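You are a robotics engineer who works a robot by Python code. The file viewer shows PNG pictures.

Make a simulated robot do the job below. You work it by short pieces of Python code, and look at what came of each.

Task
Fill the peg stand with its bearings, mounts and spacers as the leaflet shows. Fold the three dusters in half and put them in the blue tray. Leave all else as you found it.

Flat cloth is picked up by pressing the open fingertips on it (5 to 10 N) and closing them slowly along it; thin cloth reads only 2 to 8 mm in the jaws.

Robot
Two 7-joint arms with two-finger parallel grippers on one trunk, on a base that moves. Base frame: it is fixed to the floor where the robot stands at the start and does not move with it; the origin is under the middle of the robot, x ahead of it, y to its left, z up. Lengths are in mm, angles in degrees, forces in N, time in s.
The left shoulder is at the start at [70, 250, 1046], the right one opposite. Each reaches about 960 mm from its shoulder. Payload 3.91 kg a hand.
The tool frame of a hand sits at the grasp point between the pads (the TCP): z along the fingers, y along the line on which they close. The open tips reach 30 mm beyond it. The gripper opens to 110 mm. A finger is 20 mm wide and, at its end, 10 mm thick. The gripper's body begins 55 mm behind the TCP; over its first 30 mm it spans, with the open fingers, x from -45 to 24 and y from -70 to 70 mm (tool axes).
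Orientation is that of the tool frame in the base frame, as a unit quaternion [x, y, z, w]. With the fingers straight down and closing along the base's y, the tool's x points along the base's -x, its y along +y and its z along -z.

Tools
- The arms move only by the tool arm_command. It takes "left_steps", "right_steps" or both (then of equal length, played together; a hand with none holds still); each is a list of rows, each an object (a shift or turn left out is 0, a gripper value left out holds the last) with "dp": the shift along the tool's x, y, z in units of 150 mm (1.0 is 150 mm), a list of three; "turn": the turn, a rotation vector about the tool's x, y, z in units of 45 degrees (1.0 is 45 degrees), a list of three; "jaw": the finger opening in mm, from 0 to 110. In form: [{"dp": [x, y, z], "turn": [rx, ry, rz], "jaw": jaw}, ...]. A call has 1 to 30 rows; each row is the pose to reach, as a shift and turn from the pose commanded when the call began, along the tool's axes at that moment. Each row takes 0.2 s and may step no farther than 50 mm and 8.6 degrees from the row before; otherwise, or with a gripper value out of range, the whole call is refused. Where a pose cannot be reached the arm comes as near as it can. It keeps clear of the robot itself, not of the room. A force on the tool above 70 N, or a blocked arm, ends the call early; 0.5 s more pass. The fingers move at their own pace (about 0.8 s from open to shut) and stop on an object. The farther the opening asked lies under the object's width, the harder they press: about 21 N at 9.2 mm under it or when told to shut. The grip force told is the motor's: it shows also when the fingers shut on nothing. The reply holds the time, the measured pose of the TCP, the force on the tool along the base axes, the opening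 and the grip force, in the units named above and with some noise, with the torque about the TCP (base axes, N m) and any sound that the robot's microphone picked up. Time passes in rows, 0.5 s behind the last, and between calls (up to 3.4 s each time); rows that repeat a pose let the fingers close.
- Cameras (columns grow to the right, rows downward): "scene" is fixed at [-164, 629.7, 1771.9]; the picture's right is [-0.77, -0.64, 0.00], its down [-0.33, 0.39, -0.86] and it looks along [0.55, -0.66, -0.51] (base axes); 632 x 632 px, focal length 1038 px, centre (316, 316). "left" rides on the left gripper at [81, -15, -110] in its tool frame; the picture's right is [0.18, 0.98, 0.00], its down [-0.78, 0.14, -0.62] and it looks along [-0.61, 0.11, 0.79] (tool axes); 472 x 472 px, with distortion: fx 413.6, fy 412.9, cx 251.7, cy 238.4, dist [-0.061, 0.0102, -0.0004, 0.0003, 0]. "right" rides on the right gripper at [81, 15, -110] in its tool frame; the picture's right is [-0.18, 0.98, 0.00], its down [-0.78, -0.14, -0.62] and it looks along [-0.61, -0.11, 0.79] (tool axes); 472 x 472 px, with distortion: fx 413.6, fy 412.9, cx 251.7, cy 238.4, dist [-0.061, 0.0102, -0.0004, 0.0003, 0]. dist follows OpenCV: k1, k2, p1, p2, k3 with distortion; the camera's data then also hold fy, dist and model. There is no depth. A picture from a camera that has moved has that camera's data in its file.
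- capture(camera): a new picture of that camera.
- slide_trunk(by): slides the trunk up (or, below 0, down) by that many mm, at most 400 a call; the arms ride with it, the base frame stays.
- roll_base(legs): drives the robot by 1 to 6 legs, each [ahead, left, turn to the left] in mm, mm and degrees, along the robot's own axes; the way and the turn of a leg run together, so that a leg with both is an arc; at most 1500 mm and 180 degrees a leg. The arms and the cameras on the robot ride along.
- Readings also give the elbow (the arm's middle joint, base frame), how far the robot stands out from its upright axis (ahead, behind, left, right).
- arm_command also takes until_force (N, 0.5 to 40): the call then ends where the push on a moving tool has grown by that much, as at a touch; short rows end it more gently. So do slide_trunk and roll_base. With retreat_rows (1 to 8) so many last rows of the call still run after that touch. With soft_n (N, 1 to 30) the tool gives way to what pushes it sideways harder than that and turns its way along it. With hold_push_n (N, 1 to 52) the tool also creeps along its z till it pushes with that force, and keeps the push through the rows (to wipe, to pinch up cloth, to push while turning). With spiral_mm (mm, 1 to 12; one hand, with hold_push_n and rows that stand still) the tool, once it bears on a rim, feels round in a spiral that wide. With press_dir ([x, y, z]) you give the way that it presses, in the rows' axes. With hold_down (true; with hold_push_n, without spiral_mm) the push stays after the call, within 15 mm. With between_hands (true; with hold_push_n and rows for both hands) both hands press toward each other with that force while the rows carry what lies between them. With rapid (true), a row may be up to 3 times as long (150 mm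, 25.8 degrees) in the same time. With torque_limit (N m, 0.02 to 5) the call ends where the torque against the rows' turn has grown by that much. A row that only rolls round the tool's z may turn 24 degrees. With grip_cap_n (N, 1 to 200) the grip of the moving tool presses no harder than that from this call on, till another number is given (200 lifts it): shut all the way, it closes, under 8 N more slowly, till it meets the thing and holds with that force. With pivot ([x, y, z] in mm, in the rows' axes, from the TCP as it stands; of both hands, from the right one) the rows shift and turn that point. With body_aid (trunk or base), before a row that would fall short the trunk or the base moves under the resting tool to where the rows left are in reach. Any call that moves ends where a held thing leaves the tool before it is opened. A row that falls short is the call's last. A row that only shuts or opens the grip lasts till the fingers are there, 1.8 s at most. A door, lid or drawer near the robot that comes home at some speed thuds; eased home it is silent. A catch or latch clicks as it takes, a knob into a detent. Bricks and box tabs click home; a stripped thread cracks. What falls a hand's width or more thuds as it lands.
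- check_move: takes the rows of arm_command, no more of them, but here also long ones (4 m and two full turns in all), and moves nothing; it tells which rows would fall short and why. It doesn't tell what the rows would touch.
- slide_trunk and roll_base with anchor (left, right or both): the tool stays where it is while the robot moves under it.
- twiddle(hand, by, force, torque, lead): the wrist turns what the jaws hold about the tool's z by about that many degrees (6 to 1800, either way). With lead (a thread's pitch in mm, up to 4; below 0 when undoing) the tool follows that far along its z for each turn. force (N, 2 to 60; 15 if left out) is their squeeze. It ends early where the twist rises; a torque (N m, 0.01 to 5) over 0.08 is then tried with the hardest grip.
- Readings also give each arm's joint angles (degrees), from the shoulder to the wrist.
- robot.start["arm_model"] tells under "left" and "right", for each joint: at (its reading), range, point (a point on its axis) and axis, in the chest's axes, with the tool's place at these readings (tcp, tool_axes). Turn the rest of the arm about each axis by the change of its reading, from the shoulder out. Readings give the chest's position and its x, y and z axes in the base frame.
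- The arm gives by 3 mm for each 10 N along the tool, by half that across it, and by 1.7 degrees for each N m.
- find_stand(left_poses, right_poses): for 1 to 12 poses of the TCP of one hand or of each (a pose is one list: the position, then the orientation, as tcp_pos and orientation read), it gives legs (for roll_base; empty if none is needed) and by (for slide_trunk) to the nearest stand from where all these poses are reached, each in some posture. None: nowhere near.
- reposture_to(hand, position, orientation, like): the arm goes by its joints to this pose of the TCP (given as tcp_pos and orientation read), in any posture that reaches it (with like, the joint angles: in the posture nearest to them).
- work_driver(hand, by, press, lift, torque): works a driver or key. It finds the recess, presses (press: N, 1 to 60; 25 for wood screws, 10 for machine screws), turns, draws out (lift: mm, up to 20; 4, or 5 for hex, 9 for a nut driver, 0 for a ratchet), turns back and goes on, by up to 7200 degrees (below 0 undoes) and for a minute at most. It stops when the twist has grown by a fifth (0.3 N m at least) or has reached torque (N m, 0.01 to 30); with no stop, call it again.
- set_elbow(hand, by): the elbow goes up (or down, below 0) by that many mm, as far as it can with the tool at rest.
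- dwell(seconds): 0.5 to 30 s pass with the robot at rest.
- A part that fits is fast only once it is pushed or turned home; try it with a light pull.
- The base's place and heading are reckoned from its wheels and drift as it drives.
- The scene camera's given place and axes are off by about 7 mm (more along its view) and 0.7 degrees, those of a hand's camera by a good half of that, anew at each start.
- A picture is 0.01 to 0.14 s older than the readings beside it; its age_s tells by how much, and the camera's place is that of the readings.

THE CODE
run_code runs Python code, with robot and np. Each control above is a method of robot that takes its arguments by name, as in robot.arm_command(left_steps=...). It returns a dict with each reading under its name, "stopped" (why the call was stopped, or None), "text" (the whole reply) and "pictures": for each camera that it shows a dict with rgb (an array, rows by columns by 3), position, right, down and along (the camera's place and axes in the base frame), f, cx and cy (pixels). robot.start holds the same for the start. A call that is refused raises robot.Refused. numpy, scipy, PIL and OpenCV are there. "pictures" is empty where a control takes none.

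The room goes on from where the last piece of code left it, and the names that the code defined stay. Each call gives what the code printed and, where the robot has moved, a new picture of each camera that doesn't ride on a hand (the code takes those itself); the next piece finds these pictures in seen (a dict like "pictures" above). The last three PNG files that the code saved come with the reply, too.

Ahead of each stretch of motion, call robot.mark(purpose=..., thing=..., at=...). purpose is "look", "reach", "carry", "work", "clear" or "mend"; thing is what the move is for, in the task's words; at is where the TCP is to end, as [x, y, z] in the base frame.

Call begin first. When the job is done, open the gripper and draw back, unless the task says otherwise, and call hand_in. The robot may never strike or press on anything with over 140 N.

Request:
begin()

```text
The code runs in /workdir/runs/start0.
clock: 0.0
left_tcp_pos: [500.5, 9.3, 957.5]
left_orientation: [-0.001, 1.0, 0.001, -0.001]
left_wrist_force: [0.0, 0.0, 0.0]
left_wrist_torque: [0.0, 0.0, 0.0]
left_finger_gap: 110.1
left_grasp_force: 0.1
left_joint angles: [98.6, 21.0, -84.2, 105.1, 100.0, -96.5, 85.1]
left_elbow: [446.0, 375.0, 1104.1]
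right_tcp_pos: [406.0, -406.8, 940.5]
right_orientation: [0.001, 1.0, 0.003, 0.001]
right_wrist_force: [0.0, 0.0, 0.0]
right_wrist_torque: [0.0, 0.0, 0.0]
right_finger_gap: 110.1
right_grasp_force: 0.1
right_joint angles: [120.4, 84.0, -106.6, 127.6, -79.1, 98.4, -135.9]
right_elbow: [126.3, -646.0, 1072.0]
trunk travel left (down, up): [-481.0, 459.0]
robot x, y, heading: [-0.6, -0.6, -0.0]
stands out: [550.0, 290.0, 440.0, 720.0]
chest position: [3.5, -1.5, 1045.3]
chest axes: [[1.0, 0.0, -0.0033], [0.0, 1.0, 0.0014], [0.0033, -0.0014, 1.0]]
at 0 s; pictures: scene
```

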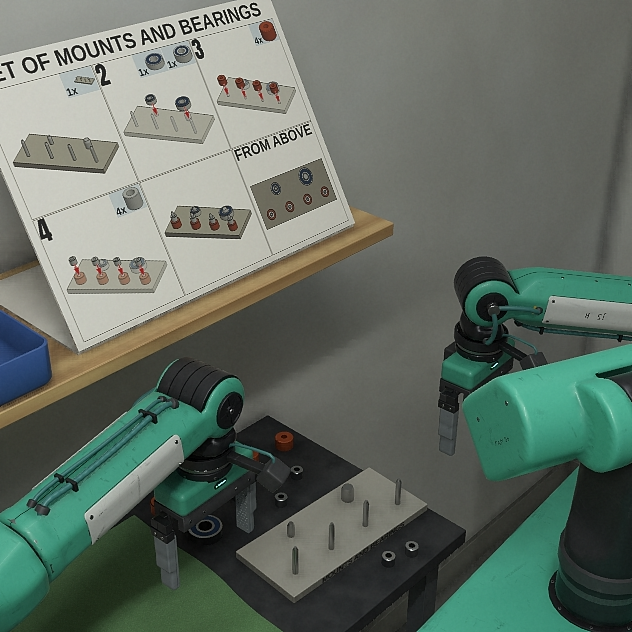

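```python
import numpy as np, cv2
from PIL import Image
print(robot.start.keys())
print(robot.start['arm_model'])
def save(p,name,scale=1,crop=None):
    im=p['rgb']
    if crop is not None:
        x0,y0,x1,y1=crop; im=im[y0:y1,x0:x1]
    if scale!=1: im=cv2.resize(im,None,fx=scale,fy=scale,interpolation=cv2.INTER_CUBIC)
    Image.fromarray(im).save(name)
P={}
for c in ['scene','left','right']:
    r=robot.capture(camera=c); P[c]=r['pictures'][c]
    print({k:v for k,v in P[c].items() if k!='rgb'})
save(P['scene'],'a.png',3,(0,0,380,360))
save(P['left'],'b.png',2)
save(P['right'],'c.png',2)
```

```text
dict_keys(['stopped', 'text', 'clock', 'left_tcp_pos', 'left_orientation', 'left_wrist_force', 'left_wrist_torque', 'left_finger_gap', 'left_grasp_force', 'left_joint angles', 'left_elbow', 'right_tcp_pos', 'right_orientation', 'right_wrist_force', 'right_wrist_torque', 'right_finger_gap', 'right_grasp_force', 'right_joint angles', 'right_elbow', 'trunk travel left (down, up)', 'robot x, y, heading', 'stands out', 'chest position', 'chest axes', 'pictures', 'arm_model'])
{'left': {'at': [98.55, 21.0, -84.16, 105.09, 100.02, -96.48, 85.13], 'range': [[-66.0, 170.0], [-23.0, 147.0], [-147.0, 147.0], [2.0, 144.0], [-164.0, 164.0], [-115.0, 115.0], [-172.0, 172.0]], 'point': [[66.6, 175.9, 0.3], [66.6, 251.5, 0.2], [177.3, 294.5, 17.1], [442.4, 376.4, 59.9], [472.1, 261.3, 76.9], [493.4, 12.2, 105.6], [493.7, 12.2, 50.6]], 'axis': [[0.0, -1.0, 0.0014], [-0.152, 0.0014, 0.9884], [-0.9227, -0.3585, -0.1414], [0.1872, -0.0965, -0.9776], [-0.085, 0.9898, -0.1139], [-0.9963, -0.086, -0.0043], [-0.0044, 0.0008, 1.0]], 'slides': [False, False, False, False, False, False, False], 'tcp': [494.3, 12.1, -84.4], 'tool_axes': [[-1.0, -0.001, -0.0044], [-0.001, 1.0, -0.0008], [0.0044, -0.0008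, -1.0]]}, 'right': {'at': [120.42, 83.96, -106.64, 127.55, -79.13, 98.45, -135.94], 'range': [[-66.0, 170.0], [-23.0, 147.0], [-147.0, 147.0], [2.0, 144.0], [-164.0, 164.0], [-115.0, 115.0], [-172.0, 172.0]], 'point': [[66.6, -172.9, 0.8], [66.6, -248.5, 0.9], [77.4, -367.8, 7.5], [122.1, -644.2, 27.7], [219.4, -577.5, 49.9], [398.2, -404.8, 89.0], [398.7, -404.6, 34.0]], 'axis': [[0.0, -1.0, 0.0014], [0.5092, -0.0013, -0.8606], [0.0905, -0.9944, 0.055], [-0.2428, 0.0315, 0.9696], [0.7106, 0.6862, 0.1556], [-0.6944, 0.7196, -0.0028], [0.0083, 0.0041, -1.0]], 'slides': [False, False, False, False, False, False, False], 'tcp': [399.8, -404.1, -101.0], 'tool_axes': [[-1.0, 0.0015, -0.0083], [0.0014, 1.0, 0.0041], [0.0083, 0.0041, -1.0]]}}
{'position': array([-164. ,  629.7, 1771.9]), 'right': array([-0.7663, -0.6425,  0.    ]), 'down': array([-0.3261,  0.3889, -0.8616]), 'along': array([ 0.5536, -0.6603, -0.5075]), 'f': 1038.2, 'cx': 316.0, 'cy': 316.0, 'age_s': 0.019}
{'position': array([ 419.4,   -5.6, 1068.5]), 'right': array([-0.1807,  0.9835,  0.001 ]), 'down': array([0.7766, 0.142 , 0.6137]), 'along': array([ 0.6035,  0.1117, -0.7895]), 'f': 413.6, 'cx': 251.7, 'cy': 238.4, 'fy': 412.9, 'dist': array([-0.061 ,  0.0102, -0.0004,  0.0003,  0.    ]), 'model': 'radial', 'age_s': 0.021}
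{'position': array([ 324.5, -392.7, 1051. ]), 'right': array([0.178 , 0.984 , 0.0057]), 'down': array([ 0.7747, -0.1438,  0.6158]), 'along': array([ 0.6068, -0.1052, -0.7879]), 'f': 413.6, 'cx': 251.7, 'cy': 238.4, 'fy': 412.9, 'dist': array([-0.061 ,  0.0102, -0.0004,  0.0003,  0.    ]), 'model': 'radial', 'age_s': 0.02}
at 0 s; pictures: a.png, b.png, c.png
```

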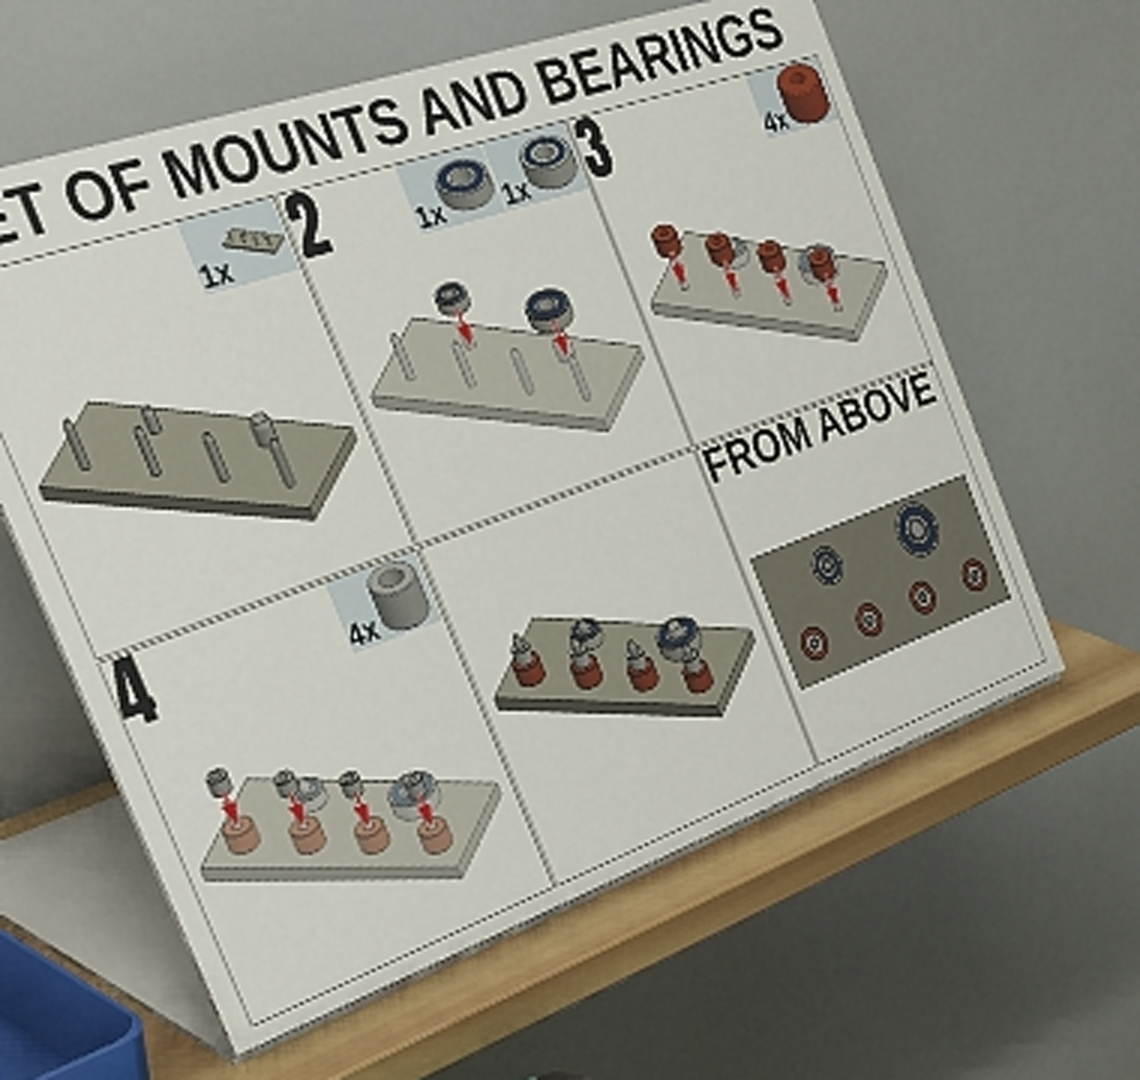

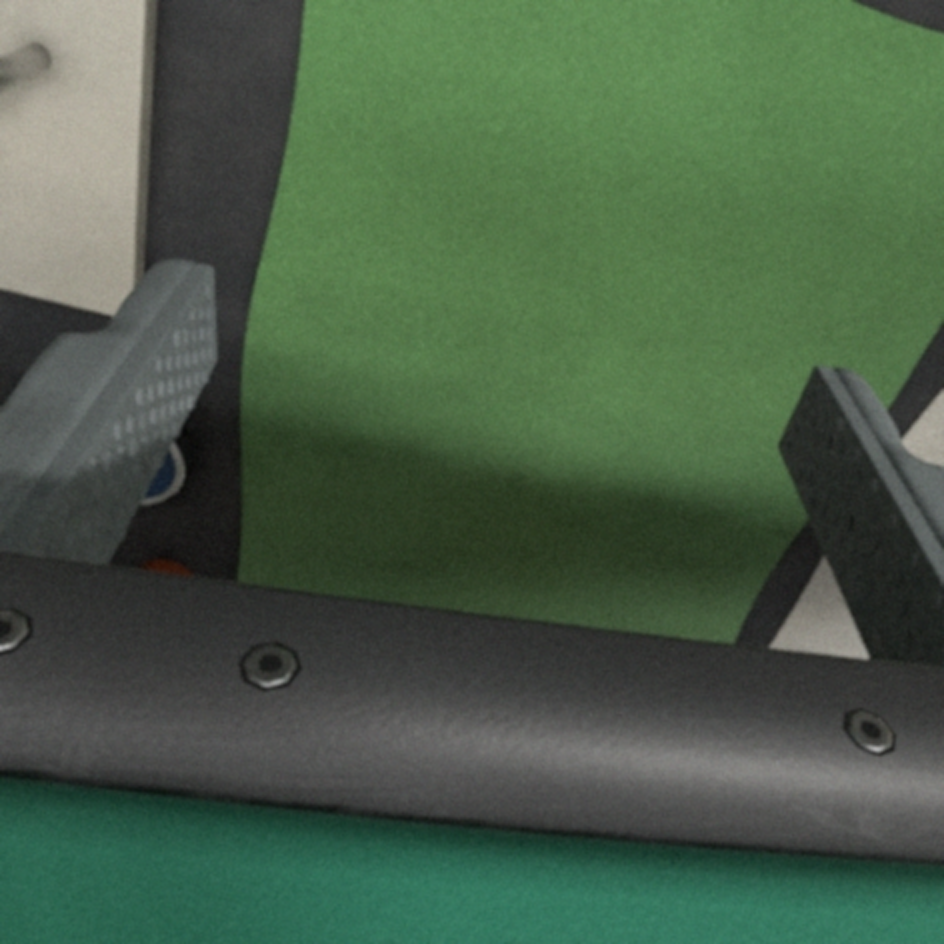

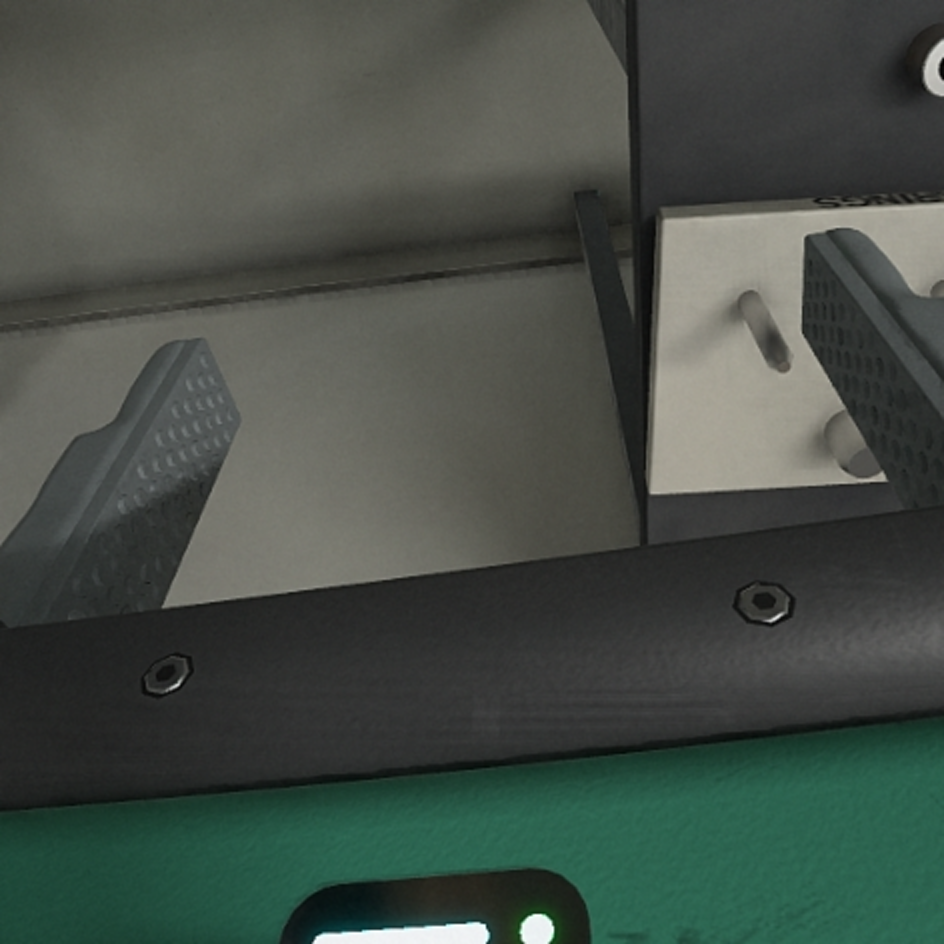

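```python
save(P['scene'],'a.png',3,(120,390,480,632))
save(P['scene'],'b.png',6,(150,110,350,270))
save(P['scene'],'c.png',6,(60,0,300,150))
from scipy.spatial.transform import Rotation as Rot
def ray(p,u,v):
    u=float(u);v=float(v)
    if 'dist' in p:
        K=np.array([[p['f'],0,p['cx']],[0,p['fy'],p['cy']],[0,0,1]])
        x,y=cv2.undistortPoints(np.array([[[u,v]]]),K,np.array(p['dist'],float))[0,0]
    else:
        x=(u-p['cx'])/p['f'];y=(v-p['cy'])/p['f']
    d=np.array(p['along'])+x*np.array(p['right'])+y*np.array(p['down'])
    return np.array(p['position'],float),d/np.linalg.norm(d)
def onz(p,u,v,z):
    o,d=ray(p,u,v); return o+d*(z-o[2])/d[2]
def proj(p,X):
    X=np.atleast_2d(np.array(X,float))-p['position']
    c=np.stack([X@p['right'],X@p['down'],X@p['along']],1)
    x=c[:,0]/c[:,2];y=c[:,1]/c[:,2]
    if 'dist' in p:
        k1,k2,p1,p2,k3=p['dist'];r2=x*x+y*y;rad=1+k1*r2+k2*r2*r2+k3*r2**3
        x,y=x*rad+2*p1*x*y+p2*(r2+2*x*x),y*rad+p1*(r2+2*y*y)+2*p2*x*y
        return np.stack([p['cx']+p['f']*x,p['cy']+p['fy']*y],1).squeeze()
    return np.stack([p['cx']+p['f']*x,p['cy']+p['f']*y],1).squeeze()
def tri(obs):
    A=np.zeros((3,3));b=np.zeros(3);rs=[]
    for p,u,v in obs:
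        o,d=ray(p,u,v);M=np.eye(3)-np.outer(d,d);A+=M;b+=M@o;rs.append((o,M))
    X=np.linalg.solve(A,b)
    return X,[round(float(np.linalg.norm(M@(X-o))),1) for o,M in rs]
np.set_printoptions(precision=1,suppress=True,linewidth=150)
print(tri([(P['scene'],428,503),(P['right'],331,104)]))
print(tri([(P['scene'],369,468),(P['right'],325,247)]))
print(tri([(P['scene'],398,504),(P['right'],374,150)]))
print(tri([(P['scene'],236,552),(P['left'],68,160)]))
```

```text
(array([ 440.7, -354.3,  781.3]), [10.1, 10.1])
(array([ 565.3, -369. ,  773.7]), [4.8, 4.8])
(array([ 477.8, -326.5,  778.9]), [6.5, 6.5])
(array([ 612. , -129.5,  750.9]), [5.2, 5.2])
at 0 s; pictures: a.png, b.png, c.png
```

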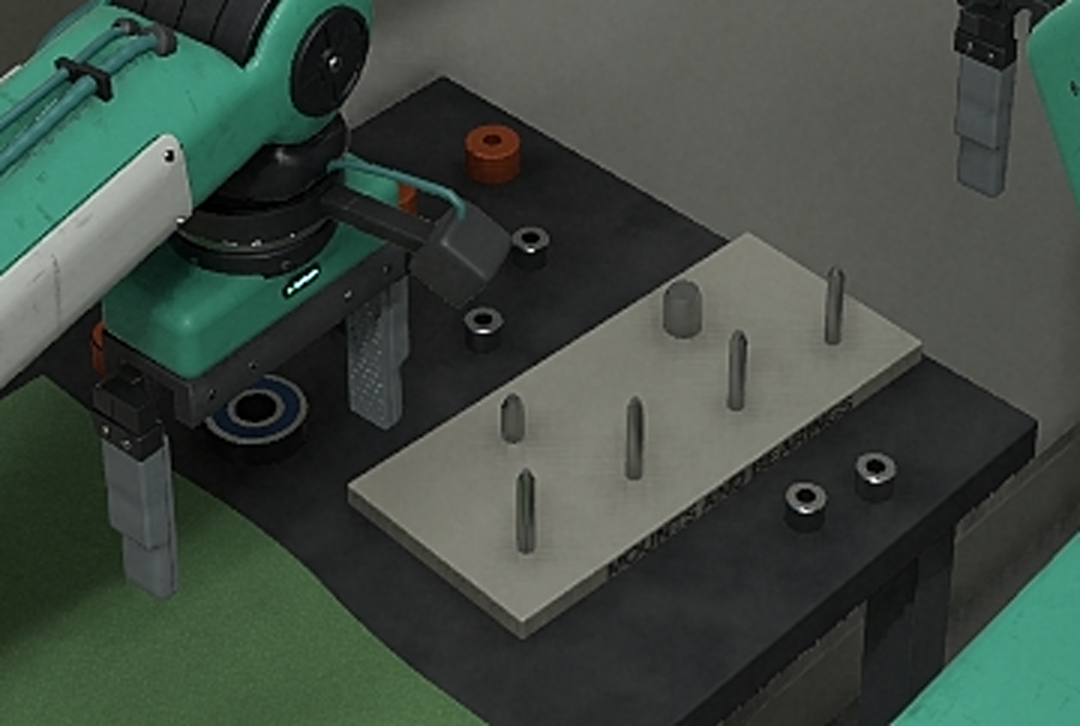

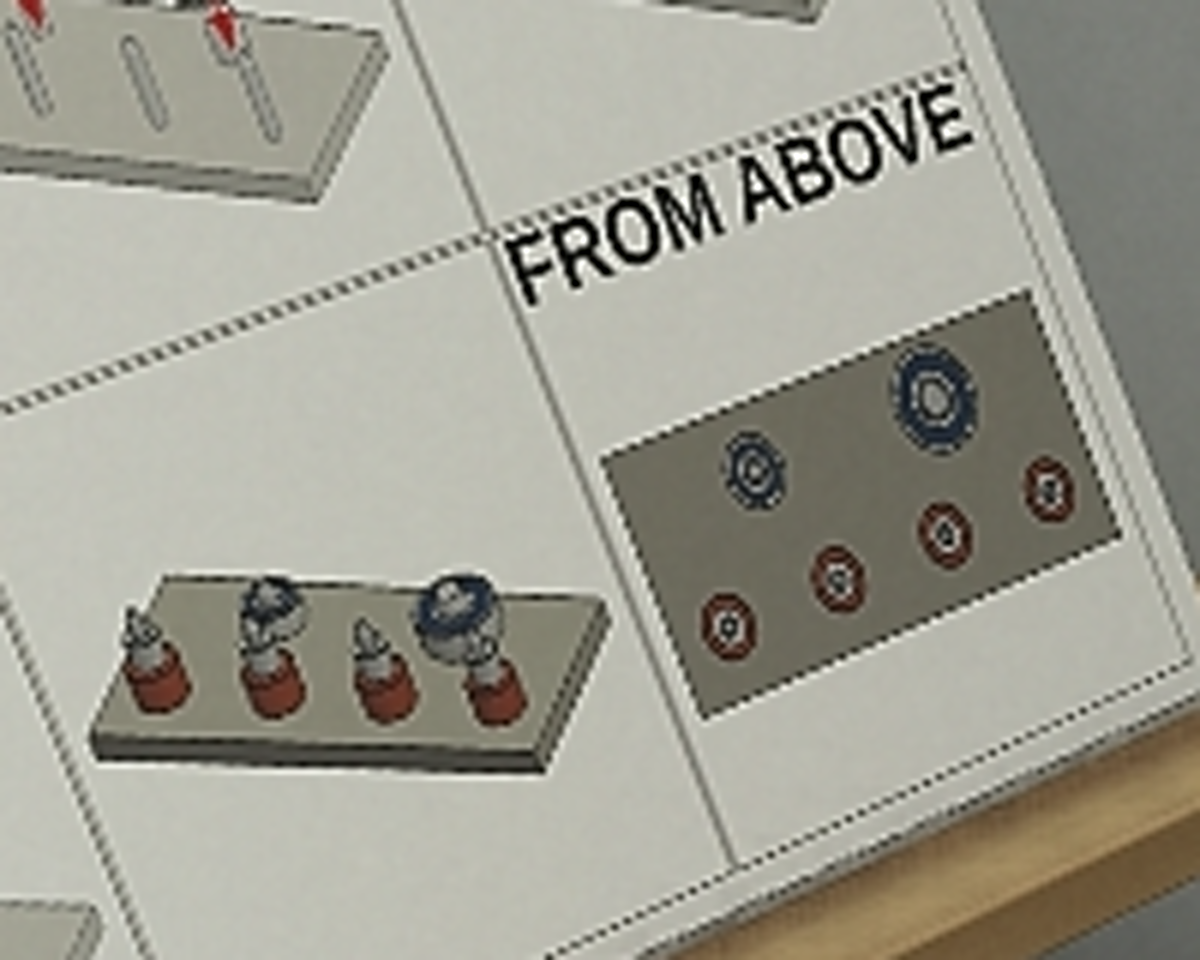

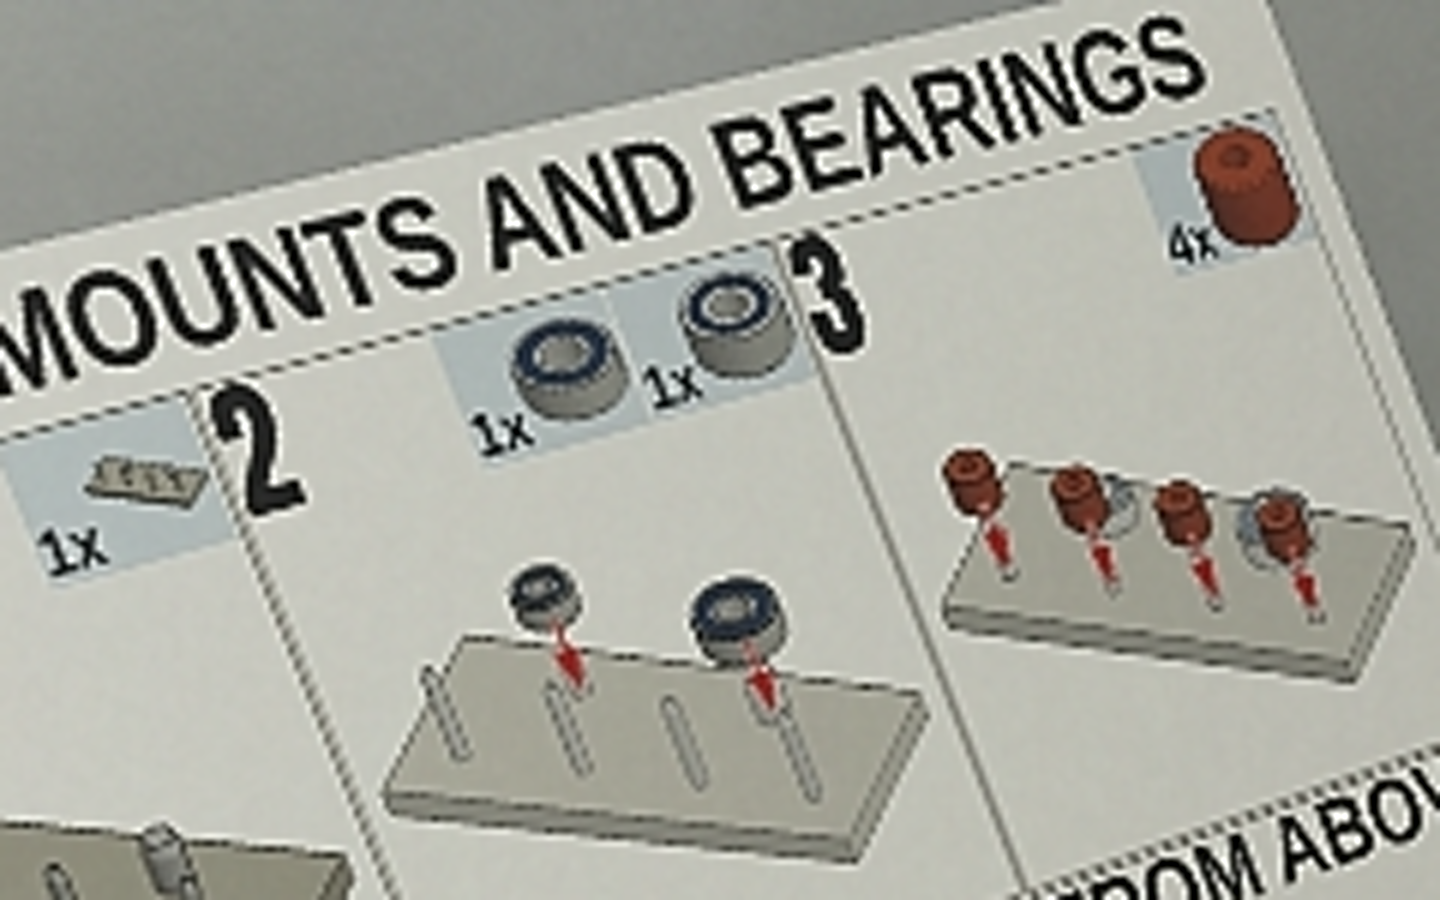

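```python
S0=P['scene']
im=cv2.resize(S0['rgb'],None,fx=4,fy=4,interpolation=cv2.INTER_CUBIC).copy()
def up(uv,s): return (int(round((uv[0]+.5)*s-.5)),int(round((uv[1]+.5)*s-.5)))
for h in ['left','right']:
    t=np.array(robot.start[h+'_tcp_pos']);R=Rot.from_quat(robot.start[h+'_orientation']).as_matrix()
    for sy in(-1,1):
        for dy in (55,65):
            for dx in(-10,10):
                uv=proj(S0,t+R@np.array([dx,sy*dy,30]));cv2.circle(im,up(uv,4),2,(255,0,0),-1)
        print(h,sy,proj(S0,t+R@np.array([0,sy*60,30])))
Image.fromarray(im[1400:2500,500:2000]).save('a.png')
for n,uv in dict(tfr=(268,415),tnr=(465,531),mount=(284,437),sp1=(297,470),sp2=(281,497),sp3=(388,555),sp4=(412,546),bear=(205,526),c1=(236,552),c2=(294,598),c3=(427,504),c4=(369,468)).items():
    print(n,onz(S0,*uv,755),onz(S0,*uv,770))
for z in (1000,1100,1200):
    print(z,onz(S0,394,224,z),onz(S0,0,413,z),onz(S0,47,340,z+50),onz(S0,80,351,z),onz(S0,355,222,z))
```

```text
left -1 [255.9 521.3]
left 1 [183.3 576.7]
right -1 [504.2 407.6]
right 1 [457.4 447. ]
tfr [ 798.2 -393.8  755. ] [ 784.  -378.7  770. ]
tnr [ 393.6 -366.5  755. ] [ 385.3 -351.8  770. ]
mount [ 738.  -365.9  755. ] [ 724.7 -351.2  770. ]
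sp1 [ 667.1 -316.1  755. ] [ 654.9 -302.1  770. ]
sp2 [ 644.  -252.9  755. ] [ 632.1 -239.9  770. ]
sp3 [ 448.8 -256.8  755. ] [ 439.8 -243.7  770. ]
sp4 [ 433.7 -292.8  755. ] [ 424.9 -279.2  770. ]
bear [ 685.5 -135.4  755. ] [ 673.  -124.1  770. ]
c1 [ 614.6 -125.6  755. ] [ 603.1 -114.4  770. ]
c2 [ 496.  -112.3  755. ] [ 486.2 -101.3  770. ]
c3 [ 468.4 -379.6  755. ] [ 459.  -364.7  770. ]
c4 [ 585.  -391.2  755. ] [ 574.  -376.2  770. ]
1000 [ 775.8 -700.6 1000. ] [ 828.9   67.3 1000. ] [ 855.2  -33.9 1050. ] [ 867.2  -91.3 1000. ] [ 832.3 -663.7 1000. ]
1100 [ 654.  -528.2 1100. ] [ 700.3  140.2 1100. ] [ 714.   58. 1150.] [ 733.6    2.1 1100. ] [ 703.2 -496.1 1100. ]
1200 [ 532.3 -355.9 1200. ] [ 571.7  213.  1200. ] [ 572.8  149.9 1250. ] [ 600.    95.5 1200. ] [ 574.1 -328.6 1200. ]
at 0 s; pictures: a.png
```

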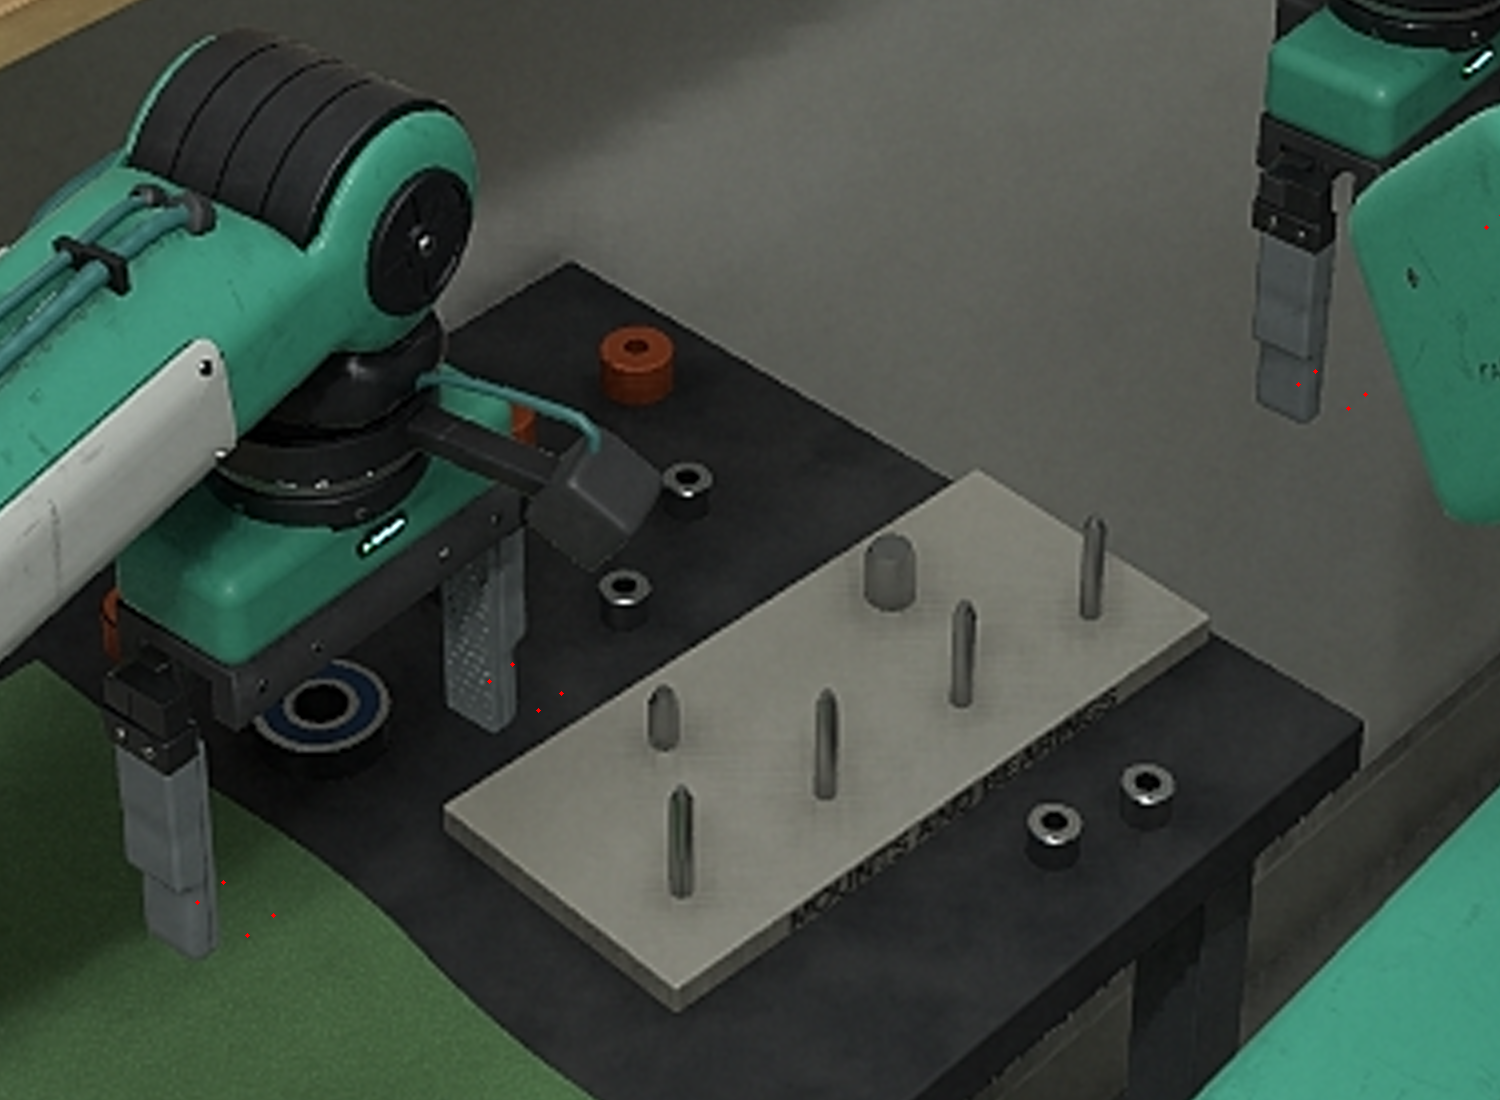

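```python
from scipy.optimize import least_squares
from scipy.spatial.transform import Slerp
import copy
def adj(p,rv,dt=(0,0,0)):
    q=dict(p);M=Rot.from_rotvec(rv).as_matrix()
    for k in('right','down','along'): q[k]=M@np.array(p[k])
    q['position']=np.array(p['position'])+np.array(dt);return q
tips=[]
for h,sy,uv in [('left',1,(170.1,585.9)),('left',-1,(245.1,529.1)),('right',1,(447.1,451.6))]:
    t=np.array(robot.start[h+'_tcp_pos']);R=Rot.from_quat(robot.start[h+'_orientation']).as_matrix()
    tips.append((t+R@np.array([0,sy*60,30]),uv))
def res(x):
    q=adj(S0,x[:3],x[3:]);return np.concatenate([(proj(q,X)-uv)/2 for X,uv in tips]+[x[:3]/0.01,x[3:]/6])
sol=least_squares(res,np.zeros(6));SC=sol.x;print(np.degrees(SC[:3]),SC[3:],res(SC))
def sc(p): return adj(p,SC[:3],SC[3:])
S=sc(S0)
print(tri([(S,427,504),(P['right'],331,104)]))
print(tri([(S,369,468),(P['right'],325,247)]))
print(tri([(S,398,504),(P['right'],374,150)]))
print(tri([(S,236,552),(P['left'],68,160)]))

RD=np.diag([-1.,1,-1])
def ori(yaw=0,tilt=0,roll=0):
    # yaw about base z, tilt: fingers lean forward, roll: about the fingers
    return Rot.from_euler('z',yaw,degrees=True)*Rot.from_euler('y',-tilt,degrees=True)*Rot.from_matrix(RD)*Rot.from_euler('z',roll,degrees=True)
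LAST=dict(robot.start)
CMD={h:[np.array(robot.start[h+'_tcp_pos'],float),Rot.from_quat(robot.start[h+'_orientation']),110.] for h in('left','right')}
def meas(h,r=None):
    r=r or LAST;return np.array(r[h+'_tcp_pos'],float),Rot.from_quat(r[h+'_orientation'])
def sync(h):
    p,R=meas(h);CMD[h][0]=p;CMD[h][1]=R
def plan(h,wps,v=42,w=7.5,blend=30,ease=True,n=None):
    """wps: list of (pos,rot|None,jaw|None). Returns list of (pos,rot,jaw) a row, corners rounded."""
    p0,R0,j0=CMD[h];ps=[np.array(p0,float)];Rs=[R0];js=[j0]
    for wp in wps:
        wp=list(wp)+[None]*(3-len(wp))
        ps.append(np.array(wp[0],float) if wp[0] is not None else ps[-1]);Rs.append(wp[1] if wp[1] is not None else Rs[-1]);js.append(wp[2] if wp[2] is not None else js[-1])
    L=[max(np.linalg.norm(ps[i+1]-ps[i])/v,np.degrees((Rs[i].inv()*Rs[i+1]).magnitude())/w,1e-3) for i in range(len(ps)-1)]
    T=np.concatenate([[0],np.cumsum(L)]);sl=Slerp(T,Rot.concatenate(Rs));ps=np.array(ps)
    def pos(t):
        p=np.array([np.interp(t,T,ps[:,k]) for k in range(3)])
        for i in range(1,len(T)-1):
            b=min(blend/v,L[i-1]/2,L[i]/2)
            if abs(t-T[i])<b:
                a=np.array([np.interp(T[i]-b,T,ps[:,k]) for k in range(3)]);c=np.array([np.interp(T[i]+b,T,ps[:,k]) for k in range(3)]);s=(t-T[i]+b)/(2*b)
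                p=(1-s)**2*a+2*s*(1-s)*ps[i]+s*s*c
        return p
    N=n or max(1,int(np.ceil(T[-1]+(1.0 if ease and T[-1]>1 else 0))))
    wts=np.ones(N)
    if ease and N>=3: wts[0]=.55;wts[-1]=.45
    ts=np.cumsum(wts)/wts.sum()*T[-1];ts[-1]=T[-1]
    return [(pos(t),sl(min(t,T[-1])),float(np.interp(t,T,js))) for t in ts]
def torows(h,path,jaw=True):
    p0,R0,j0=CMD[h];rows=[]
    for p,R,j in path:
        row={'dp':[float(a) for a in R0.inv().apply(p-p0)/150],'turn':[float(a) for a in np.degrees((R0.inv()*R).as_rotvec())/45]}
        if jaw: row['jaw']=float(np.clip(j,0,110))
        rows.append(row)
    return rows
def show(r,hs):
    for h in hs:
        p,R=meas(h,r);print(h,'t=%.1f'%r['clock'],'tcp',p,'err',p-CMD[h][0],'%.1fdeg'%np.degrees((R.inv()*CMD[h][1]).magnitude()),'F',r[h+'_wrist_force'],'gap',r[h+'_finger_gap'],'grip',r[h+'_grasp_force'])
    if r['stopped']: print('STOPPED',r['stopped'])
    ex=[l for l in r['text'].split('\n') if not any(l.startswith(k) for k in('clock','left_','right_','trunk travel','robot x','stands out','chest'))]
    if ex: print('  |',' / '.join(ex))
def run(paths,quiet=False,**kw):
    global LAST
    N=max(len(p) for p in paths.values())
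    paths={h:p+[p[-1]]*(N-len(p)) for h,p in paths.items()}
    for i in range(0,N,30):
        args={h+'_steps':torows(h,p[i:i+30]) for h,p in paths.items()}
        r=robot.arm_command(**args,**kw);LAST=r
        for h,p in paths.items():
            CMD[h]=list(p[min(i+29,N-1)])
        if not quiet: show(r,paths.keys())
        if r['stopped'] or 'hold_push_n' in kw or 'soft_n' in kw:
            for h in paths: sync(h)
            if r['stopped']: break
    return r
def go(h,wps,v=42,w=7.5,blend=30,hold=0,n=None,ease=True,**kw):
    p=plan(h,wps,v,w,blend,ease,n);p+= [p[-1]]*hold
    return run({h:p},**kw)
def chk(h,wps,**kw):
    p=plan(h,wps,**kw)
    if len(p)>30: p=[p[int(round(i))] for i in np.linspace(0,len(p)-1,30)]
    r=robot.check_move(**{h+'_steps':torows(h,p)});print(r['text']);return r
def cap(c):
    return robot.capture(camera=c)['pictures'][c]
r=chk('left',[((410,190,1190),ori(0)),((400,400,1220),ori(-15,35))])
print(r.keys())
```

```text
[-0.2 -0.1 -0.5] [-0.1 -4.9  0.2] [ 0.7 -0.5 -0.3 -0.2 -0.3  0.6 -0.4 -0.2 -0.9 -0.  -0.8  0. ]
(array([ 430.9, -357.2,  796.7]), [6.5, 6.5])
(array([ 547.5, -370.7,  794. ]), [4.3, 4.3])
(array([ 465.7, -331.2,  796.2]), [4.0, 4.0])
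(array([ 577.7, -111.4,  800.6]), [0.3, 0.3])
every row is in reach
dict_keys(['stopped', 'text', 'every row is in reach', 'pictures'])
at 0 s; pictures: scene
```

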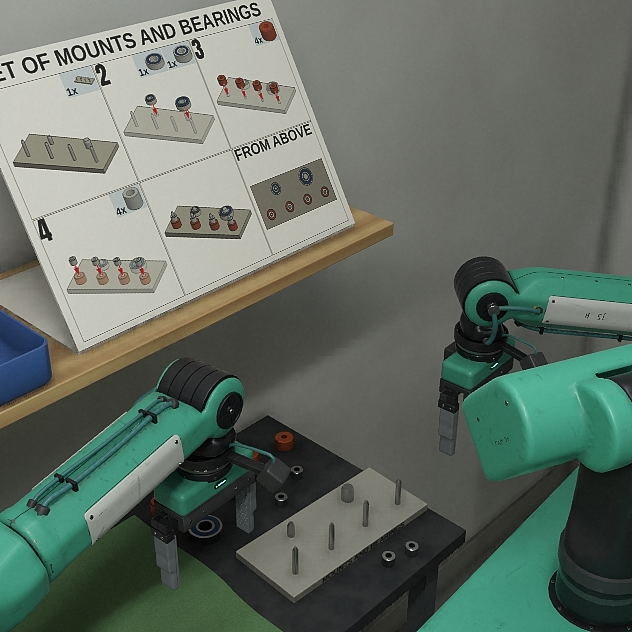

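```python
robot.mark(purpose='look',thing='dusters and the parts hidden by the left hand',at=[400,200,1180])
r=go('left',[((400,200,1180),ori(0))])
L1=cap('left');save(L1,'a.png',2)
print(r['left_elbow'],r['left_joint angles'])
```

```text
left t=2.9 tcp [ 398.9  200.3 1180.5] err [-1.1  0.3  0.5] 0.3deg F [0.2, 0.2, -0.1] gap 110.1 grip 0.1
  | left joints allow a turn about the tool's z of: [250.0, -120.0]
[279.0, 528.0, 1242.9] [133.2, 46.9, -87.7, 112.1, 131.8, -108.4, 72.8]
at 3 s; pictures: scene, a.png
```

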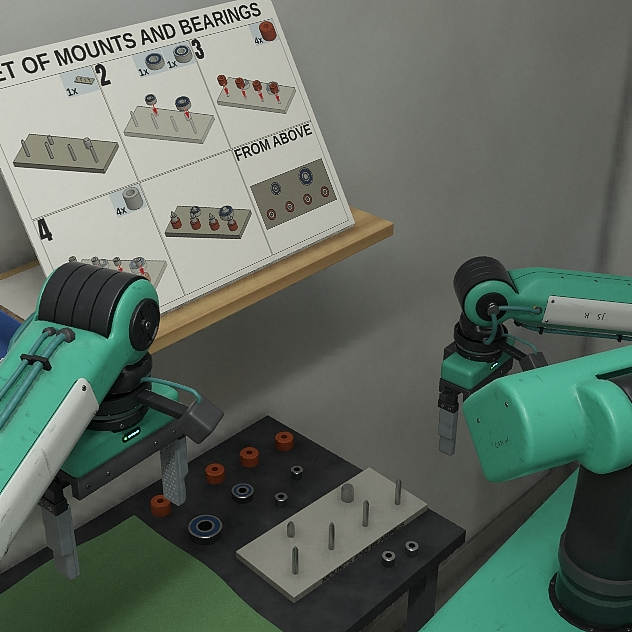

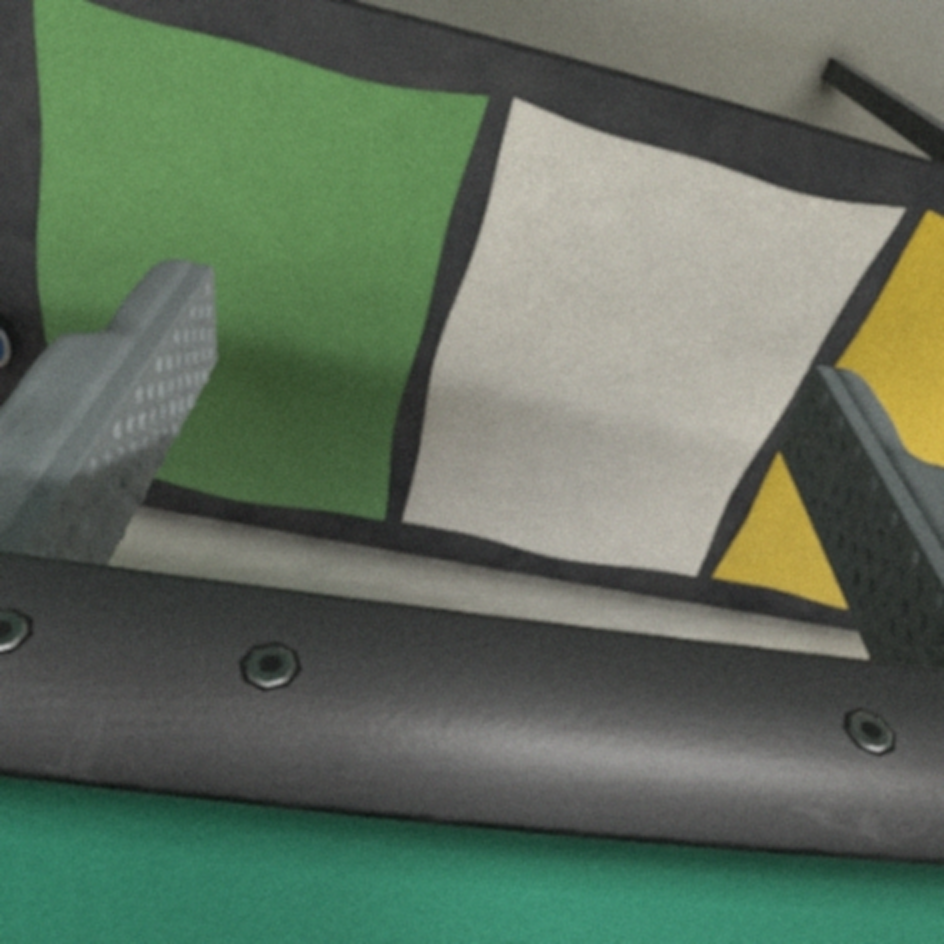

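```python
S1raw=seen['scene']
print(tri([(L1,193,259),(sc(S1raw),0,0)]) if 0 else '')
for n,uv in dict(g_nr=(17,-3),g_nl=(244,47),g_fl=(193,259),w_nr=(256,48),w_nl=(453,104),w_fl=(349,288),w_fr=(201,261),y_nr=(464,104),y_fr=(356,288),tn=(180,0),tn2=(465,80),tf=(70,252),tf2=(430,313)).items():
    print(n,onz(L1,*uv,785))
robot.mark(purpose='look',thing='blue tray and its shelf',at=[400,400,1220])
r=go('left',[((400,400,1220),ori(-10,35))])
L2=cap('left');save(L2,'a.png',2)
print(r['left_elbow'],r['left_joint angles'])
```

```text
g_nr [420.7 -56.3 785. ]
g_nl [431.5 197.8 785. ]
g_fl [763.  170.7 785. ]
w_nr [430.1 211.6 785. ]
w_nl [448.7 467.5 785. ]
w_fl [781.3 440.4 785. ]
w_fr [764.9 183.9 785. ]
y_nr [445.9 481.4 785. ]
y_fr [779.2 452.3 785. ]
tn [395.4 121.1 785. ]
tn2 [417.9 468.4 785. ]
tf [783.9 -26.4 785. ]
tf2 [817.3 609.1 785. ]
left t=5.2 tcp [ 399.5  401.4 1220.7] err [-0.5  1.4  0.7] 0.2deg F [1.1, -0.3, 0.3] gap 110.1 grip 0.0
  | left joints allow a turn about the tool's z of: [200.0, -130.0]
[136.1, 637.9, 1120.2] [135.1, 78.5, -77.3, 117.9, 107.7, -105.3, 34.8]
at 5 s; pictures: scene, a.png
```

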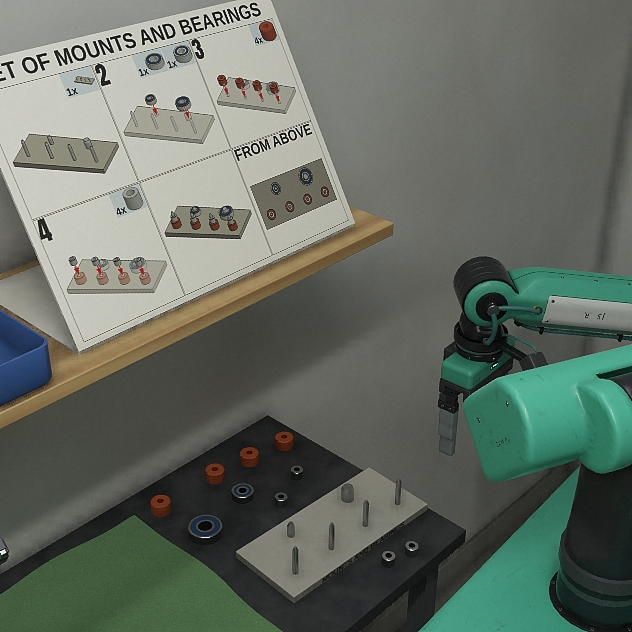

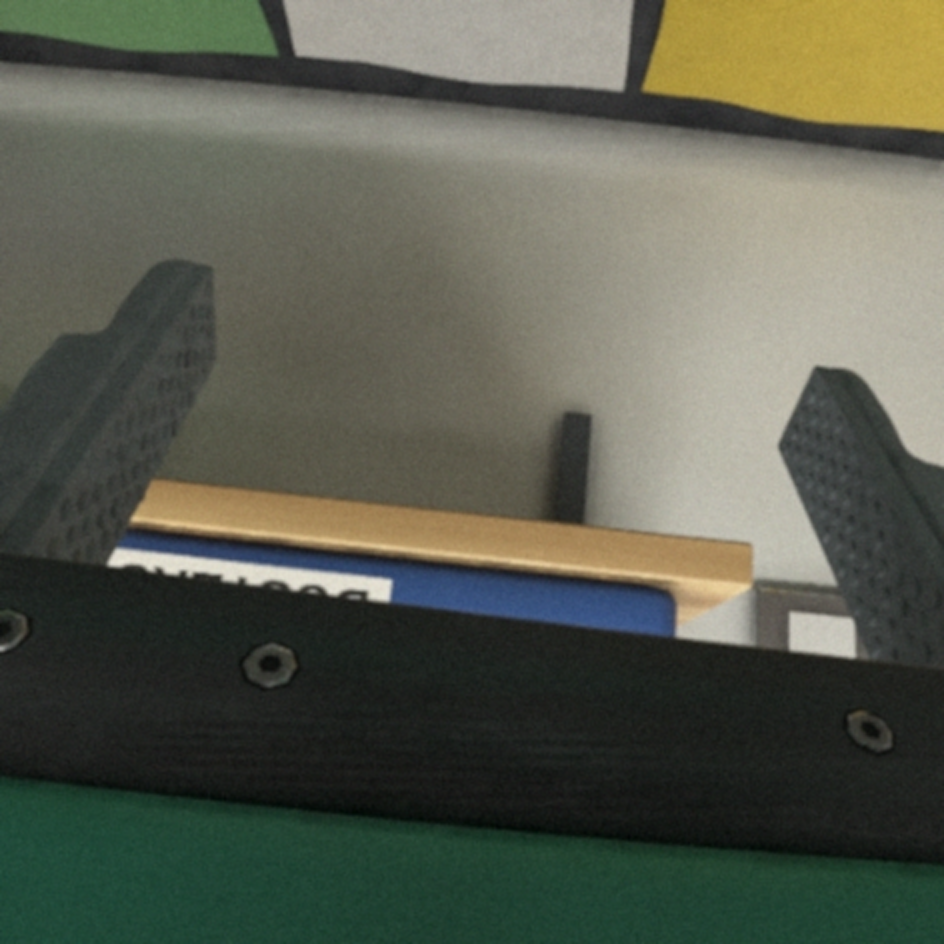

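```python
S2=sc(seen['scene'])
save(S2,'a.png',4,(0,200,420,440))
save(L2,'b.png',3,(30,200,440,340))
def plane(p,a,b):
    o,d1=ray(p,*a);_,d2=ray(p,*b);n=np.cross(d1,d2);n/=np.linalg.norm(n);return o,n
def hit(p,uv,pl):
    o,d=ray(p,*uv);return o+d*((pl[0]-o)@pl[1])/(d@pl[1])
for nm,sa,sb,la,lb in [('top',(394,224),(0,412),(67,258),(376,291)),('bot',(393,236),(0,428),(75,239.5),(376,272))]:
    pl=plane(S2,sa,sb);pl2=plane(L2,la,lb)
    print(nm,hit(L2,la,pl),hit(L2,lb,pl),hit(S2,sa,pl2),hit(S2,sb,pl2))
print(tri([(L1,193,259),(L2,139,28)]),tri([(L1,349,288),(L2,313,46)]),tri([(L1,356,288),(L2,321,46)]))
```

```text
top [ 582.3  244.6 1196.8] [ 604.8  495.5 1194.2] [ 526.9 -374.2 1203.2] [ 577.7  193.2 1197.3]
bot [ 580.3  248.5 1181.3] [ 601.9  494.5 1178.9] [ 526.  -371.8 1187.3] [ 575.8  197.4 1181.8]
(array([761.5, 170.6, 785.6]), [0.7, 0.7]) (array([781.7, 440.8, 782.7]), [1.3, 1.3]) (array([780. , 452.9, 782.8]), [0.9, 0.9])
at 5 s; pictures: a.png, b.png
```

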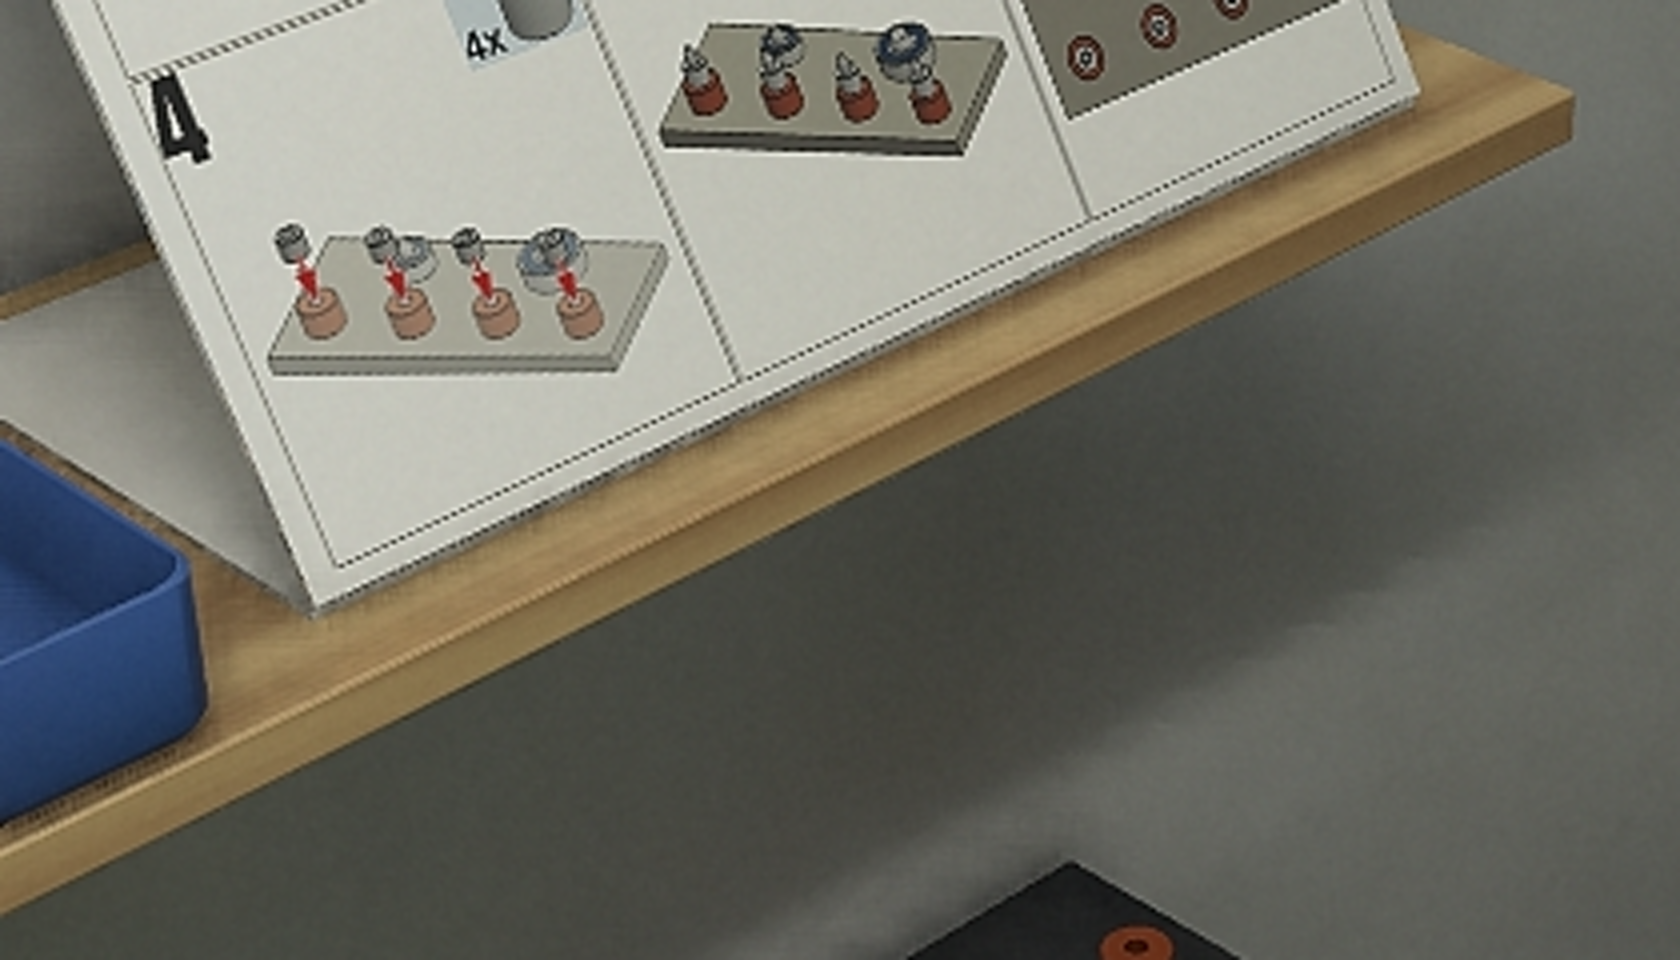

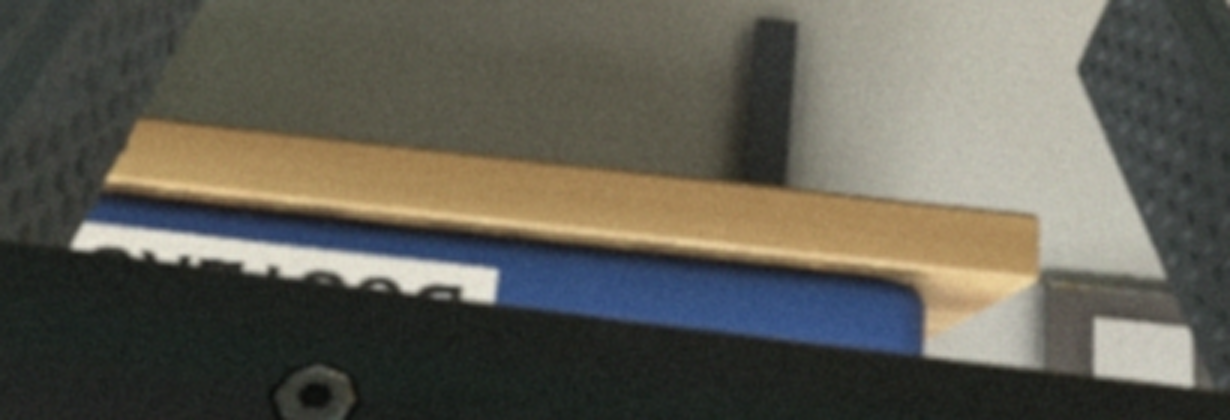

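```python
ims=[cap('scene')['rgb'].astype(float) for i in range(6)]
SA=dict(S2);SA['rgb']=np.clip(np.mean(ims,0),0,255).astype(np.uint8)
def grid(p,name,crop,s,step=10,pts=None):
    x0,y0,x1,y1=crop
    im=cv2.resize(np.ascontiguousarray(p['rgb'][y0:y1,x0:x1]),None,fx=s,fy=s,interpolation=cv2.INTER_CUBIC).copy()
    for x in range((x0//step+1)*step,x1,step):
        X=int((x-x0+.5)*s);cv2.line(im,(X,0),(X,8),(255,255,0),1)
        if x%(2*step)==0: cv2.putText(im,str(x),(X-14,22),0,.45,(255,255,0),1)
    for y in range((y0//step+1)*step,y1,step):
        Y=int((y-y0+.5)*s);cv2.line(im,(0,Y),(8,Y),(255,255,0),1)
        if y%(2*step)==0: cv2.putText(im,str(y),(10,Y+5),0,.45,(255,255,0),1)
    if pts is not None:
        for u,v in np.atleast_2d(pts):
            cv2.circle(im,(int(round((u-x0+.5)*s-.5)),int(round((v-y0+.5)*s-.5))),1,(0,255,0),-1)
    Image.fromarray(im).save(name)
grid(SA,'a.png',(140,410,320,560),7)
grid(SA,'b.png',(260,460,440,610),7)
```

```text
at 5 s; pictures: a.png, b.png
```

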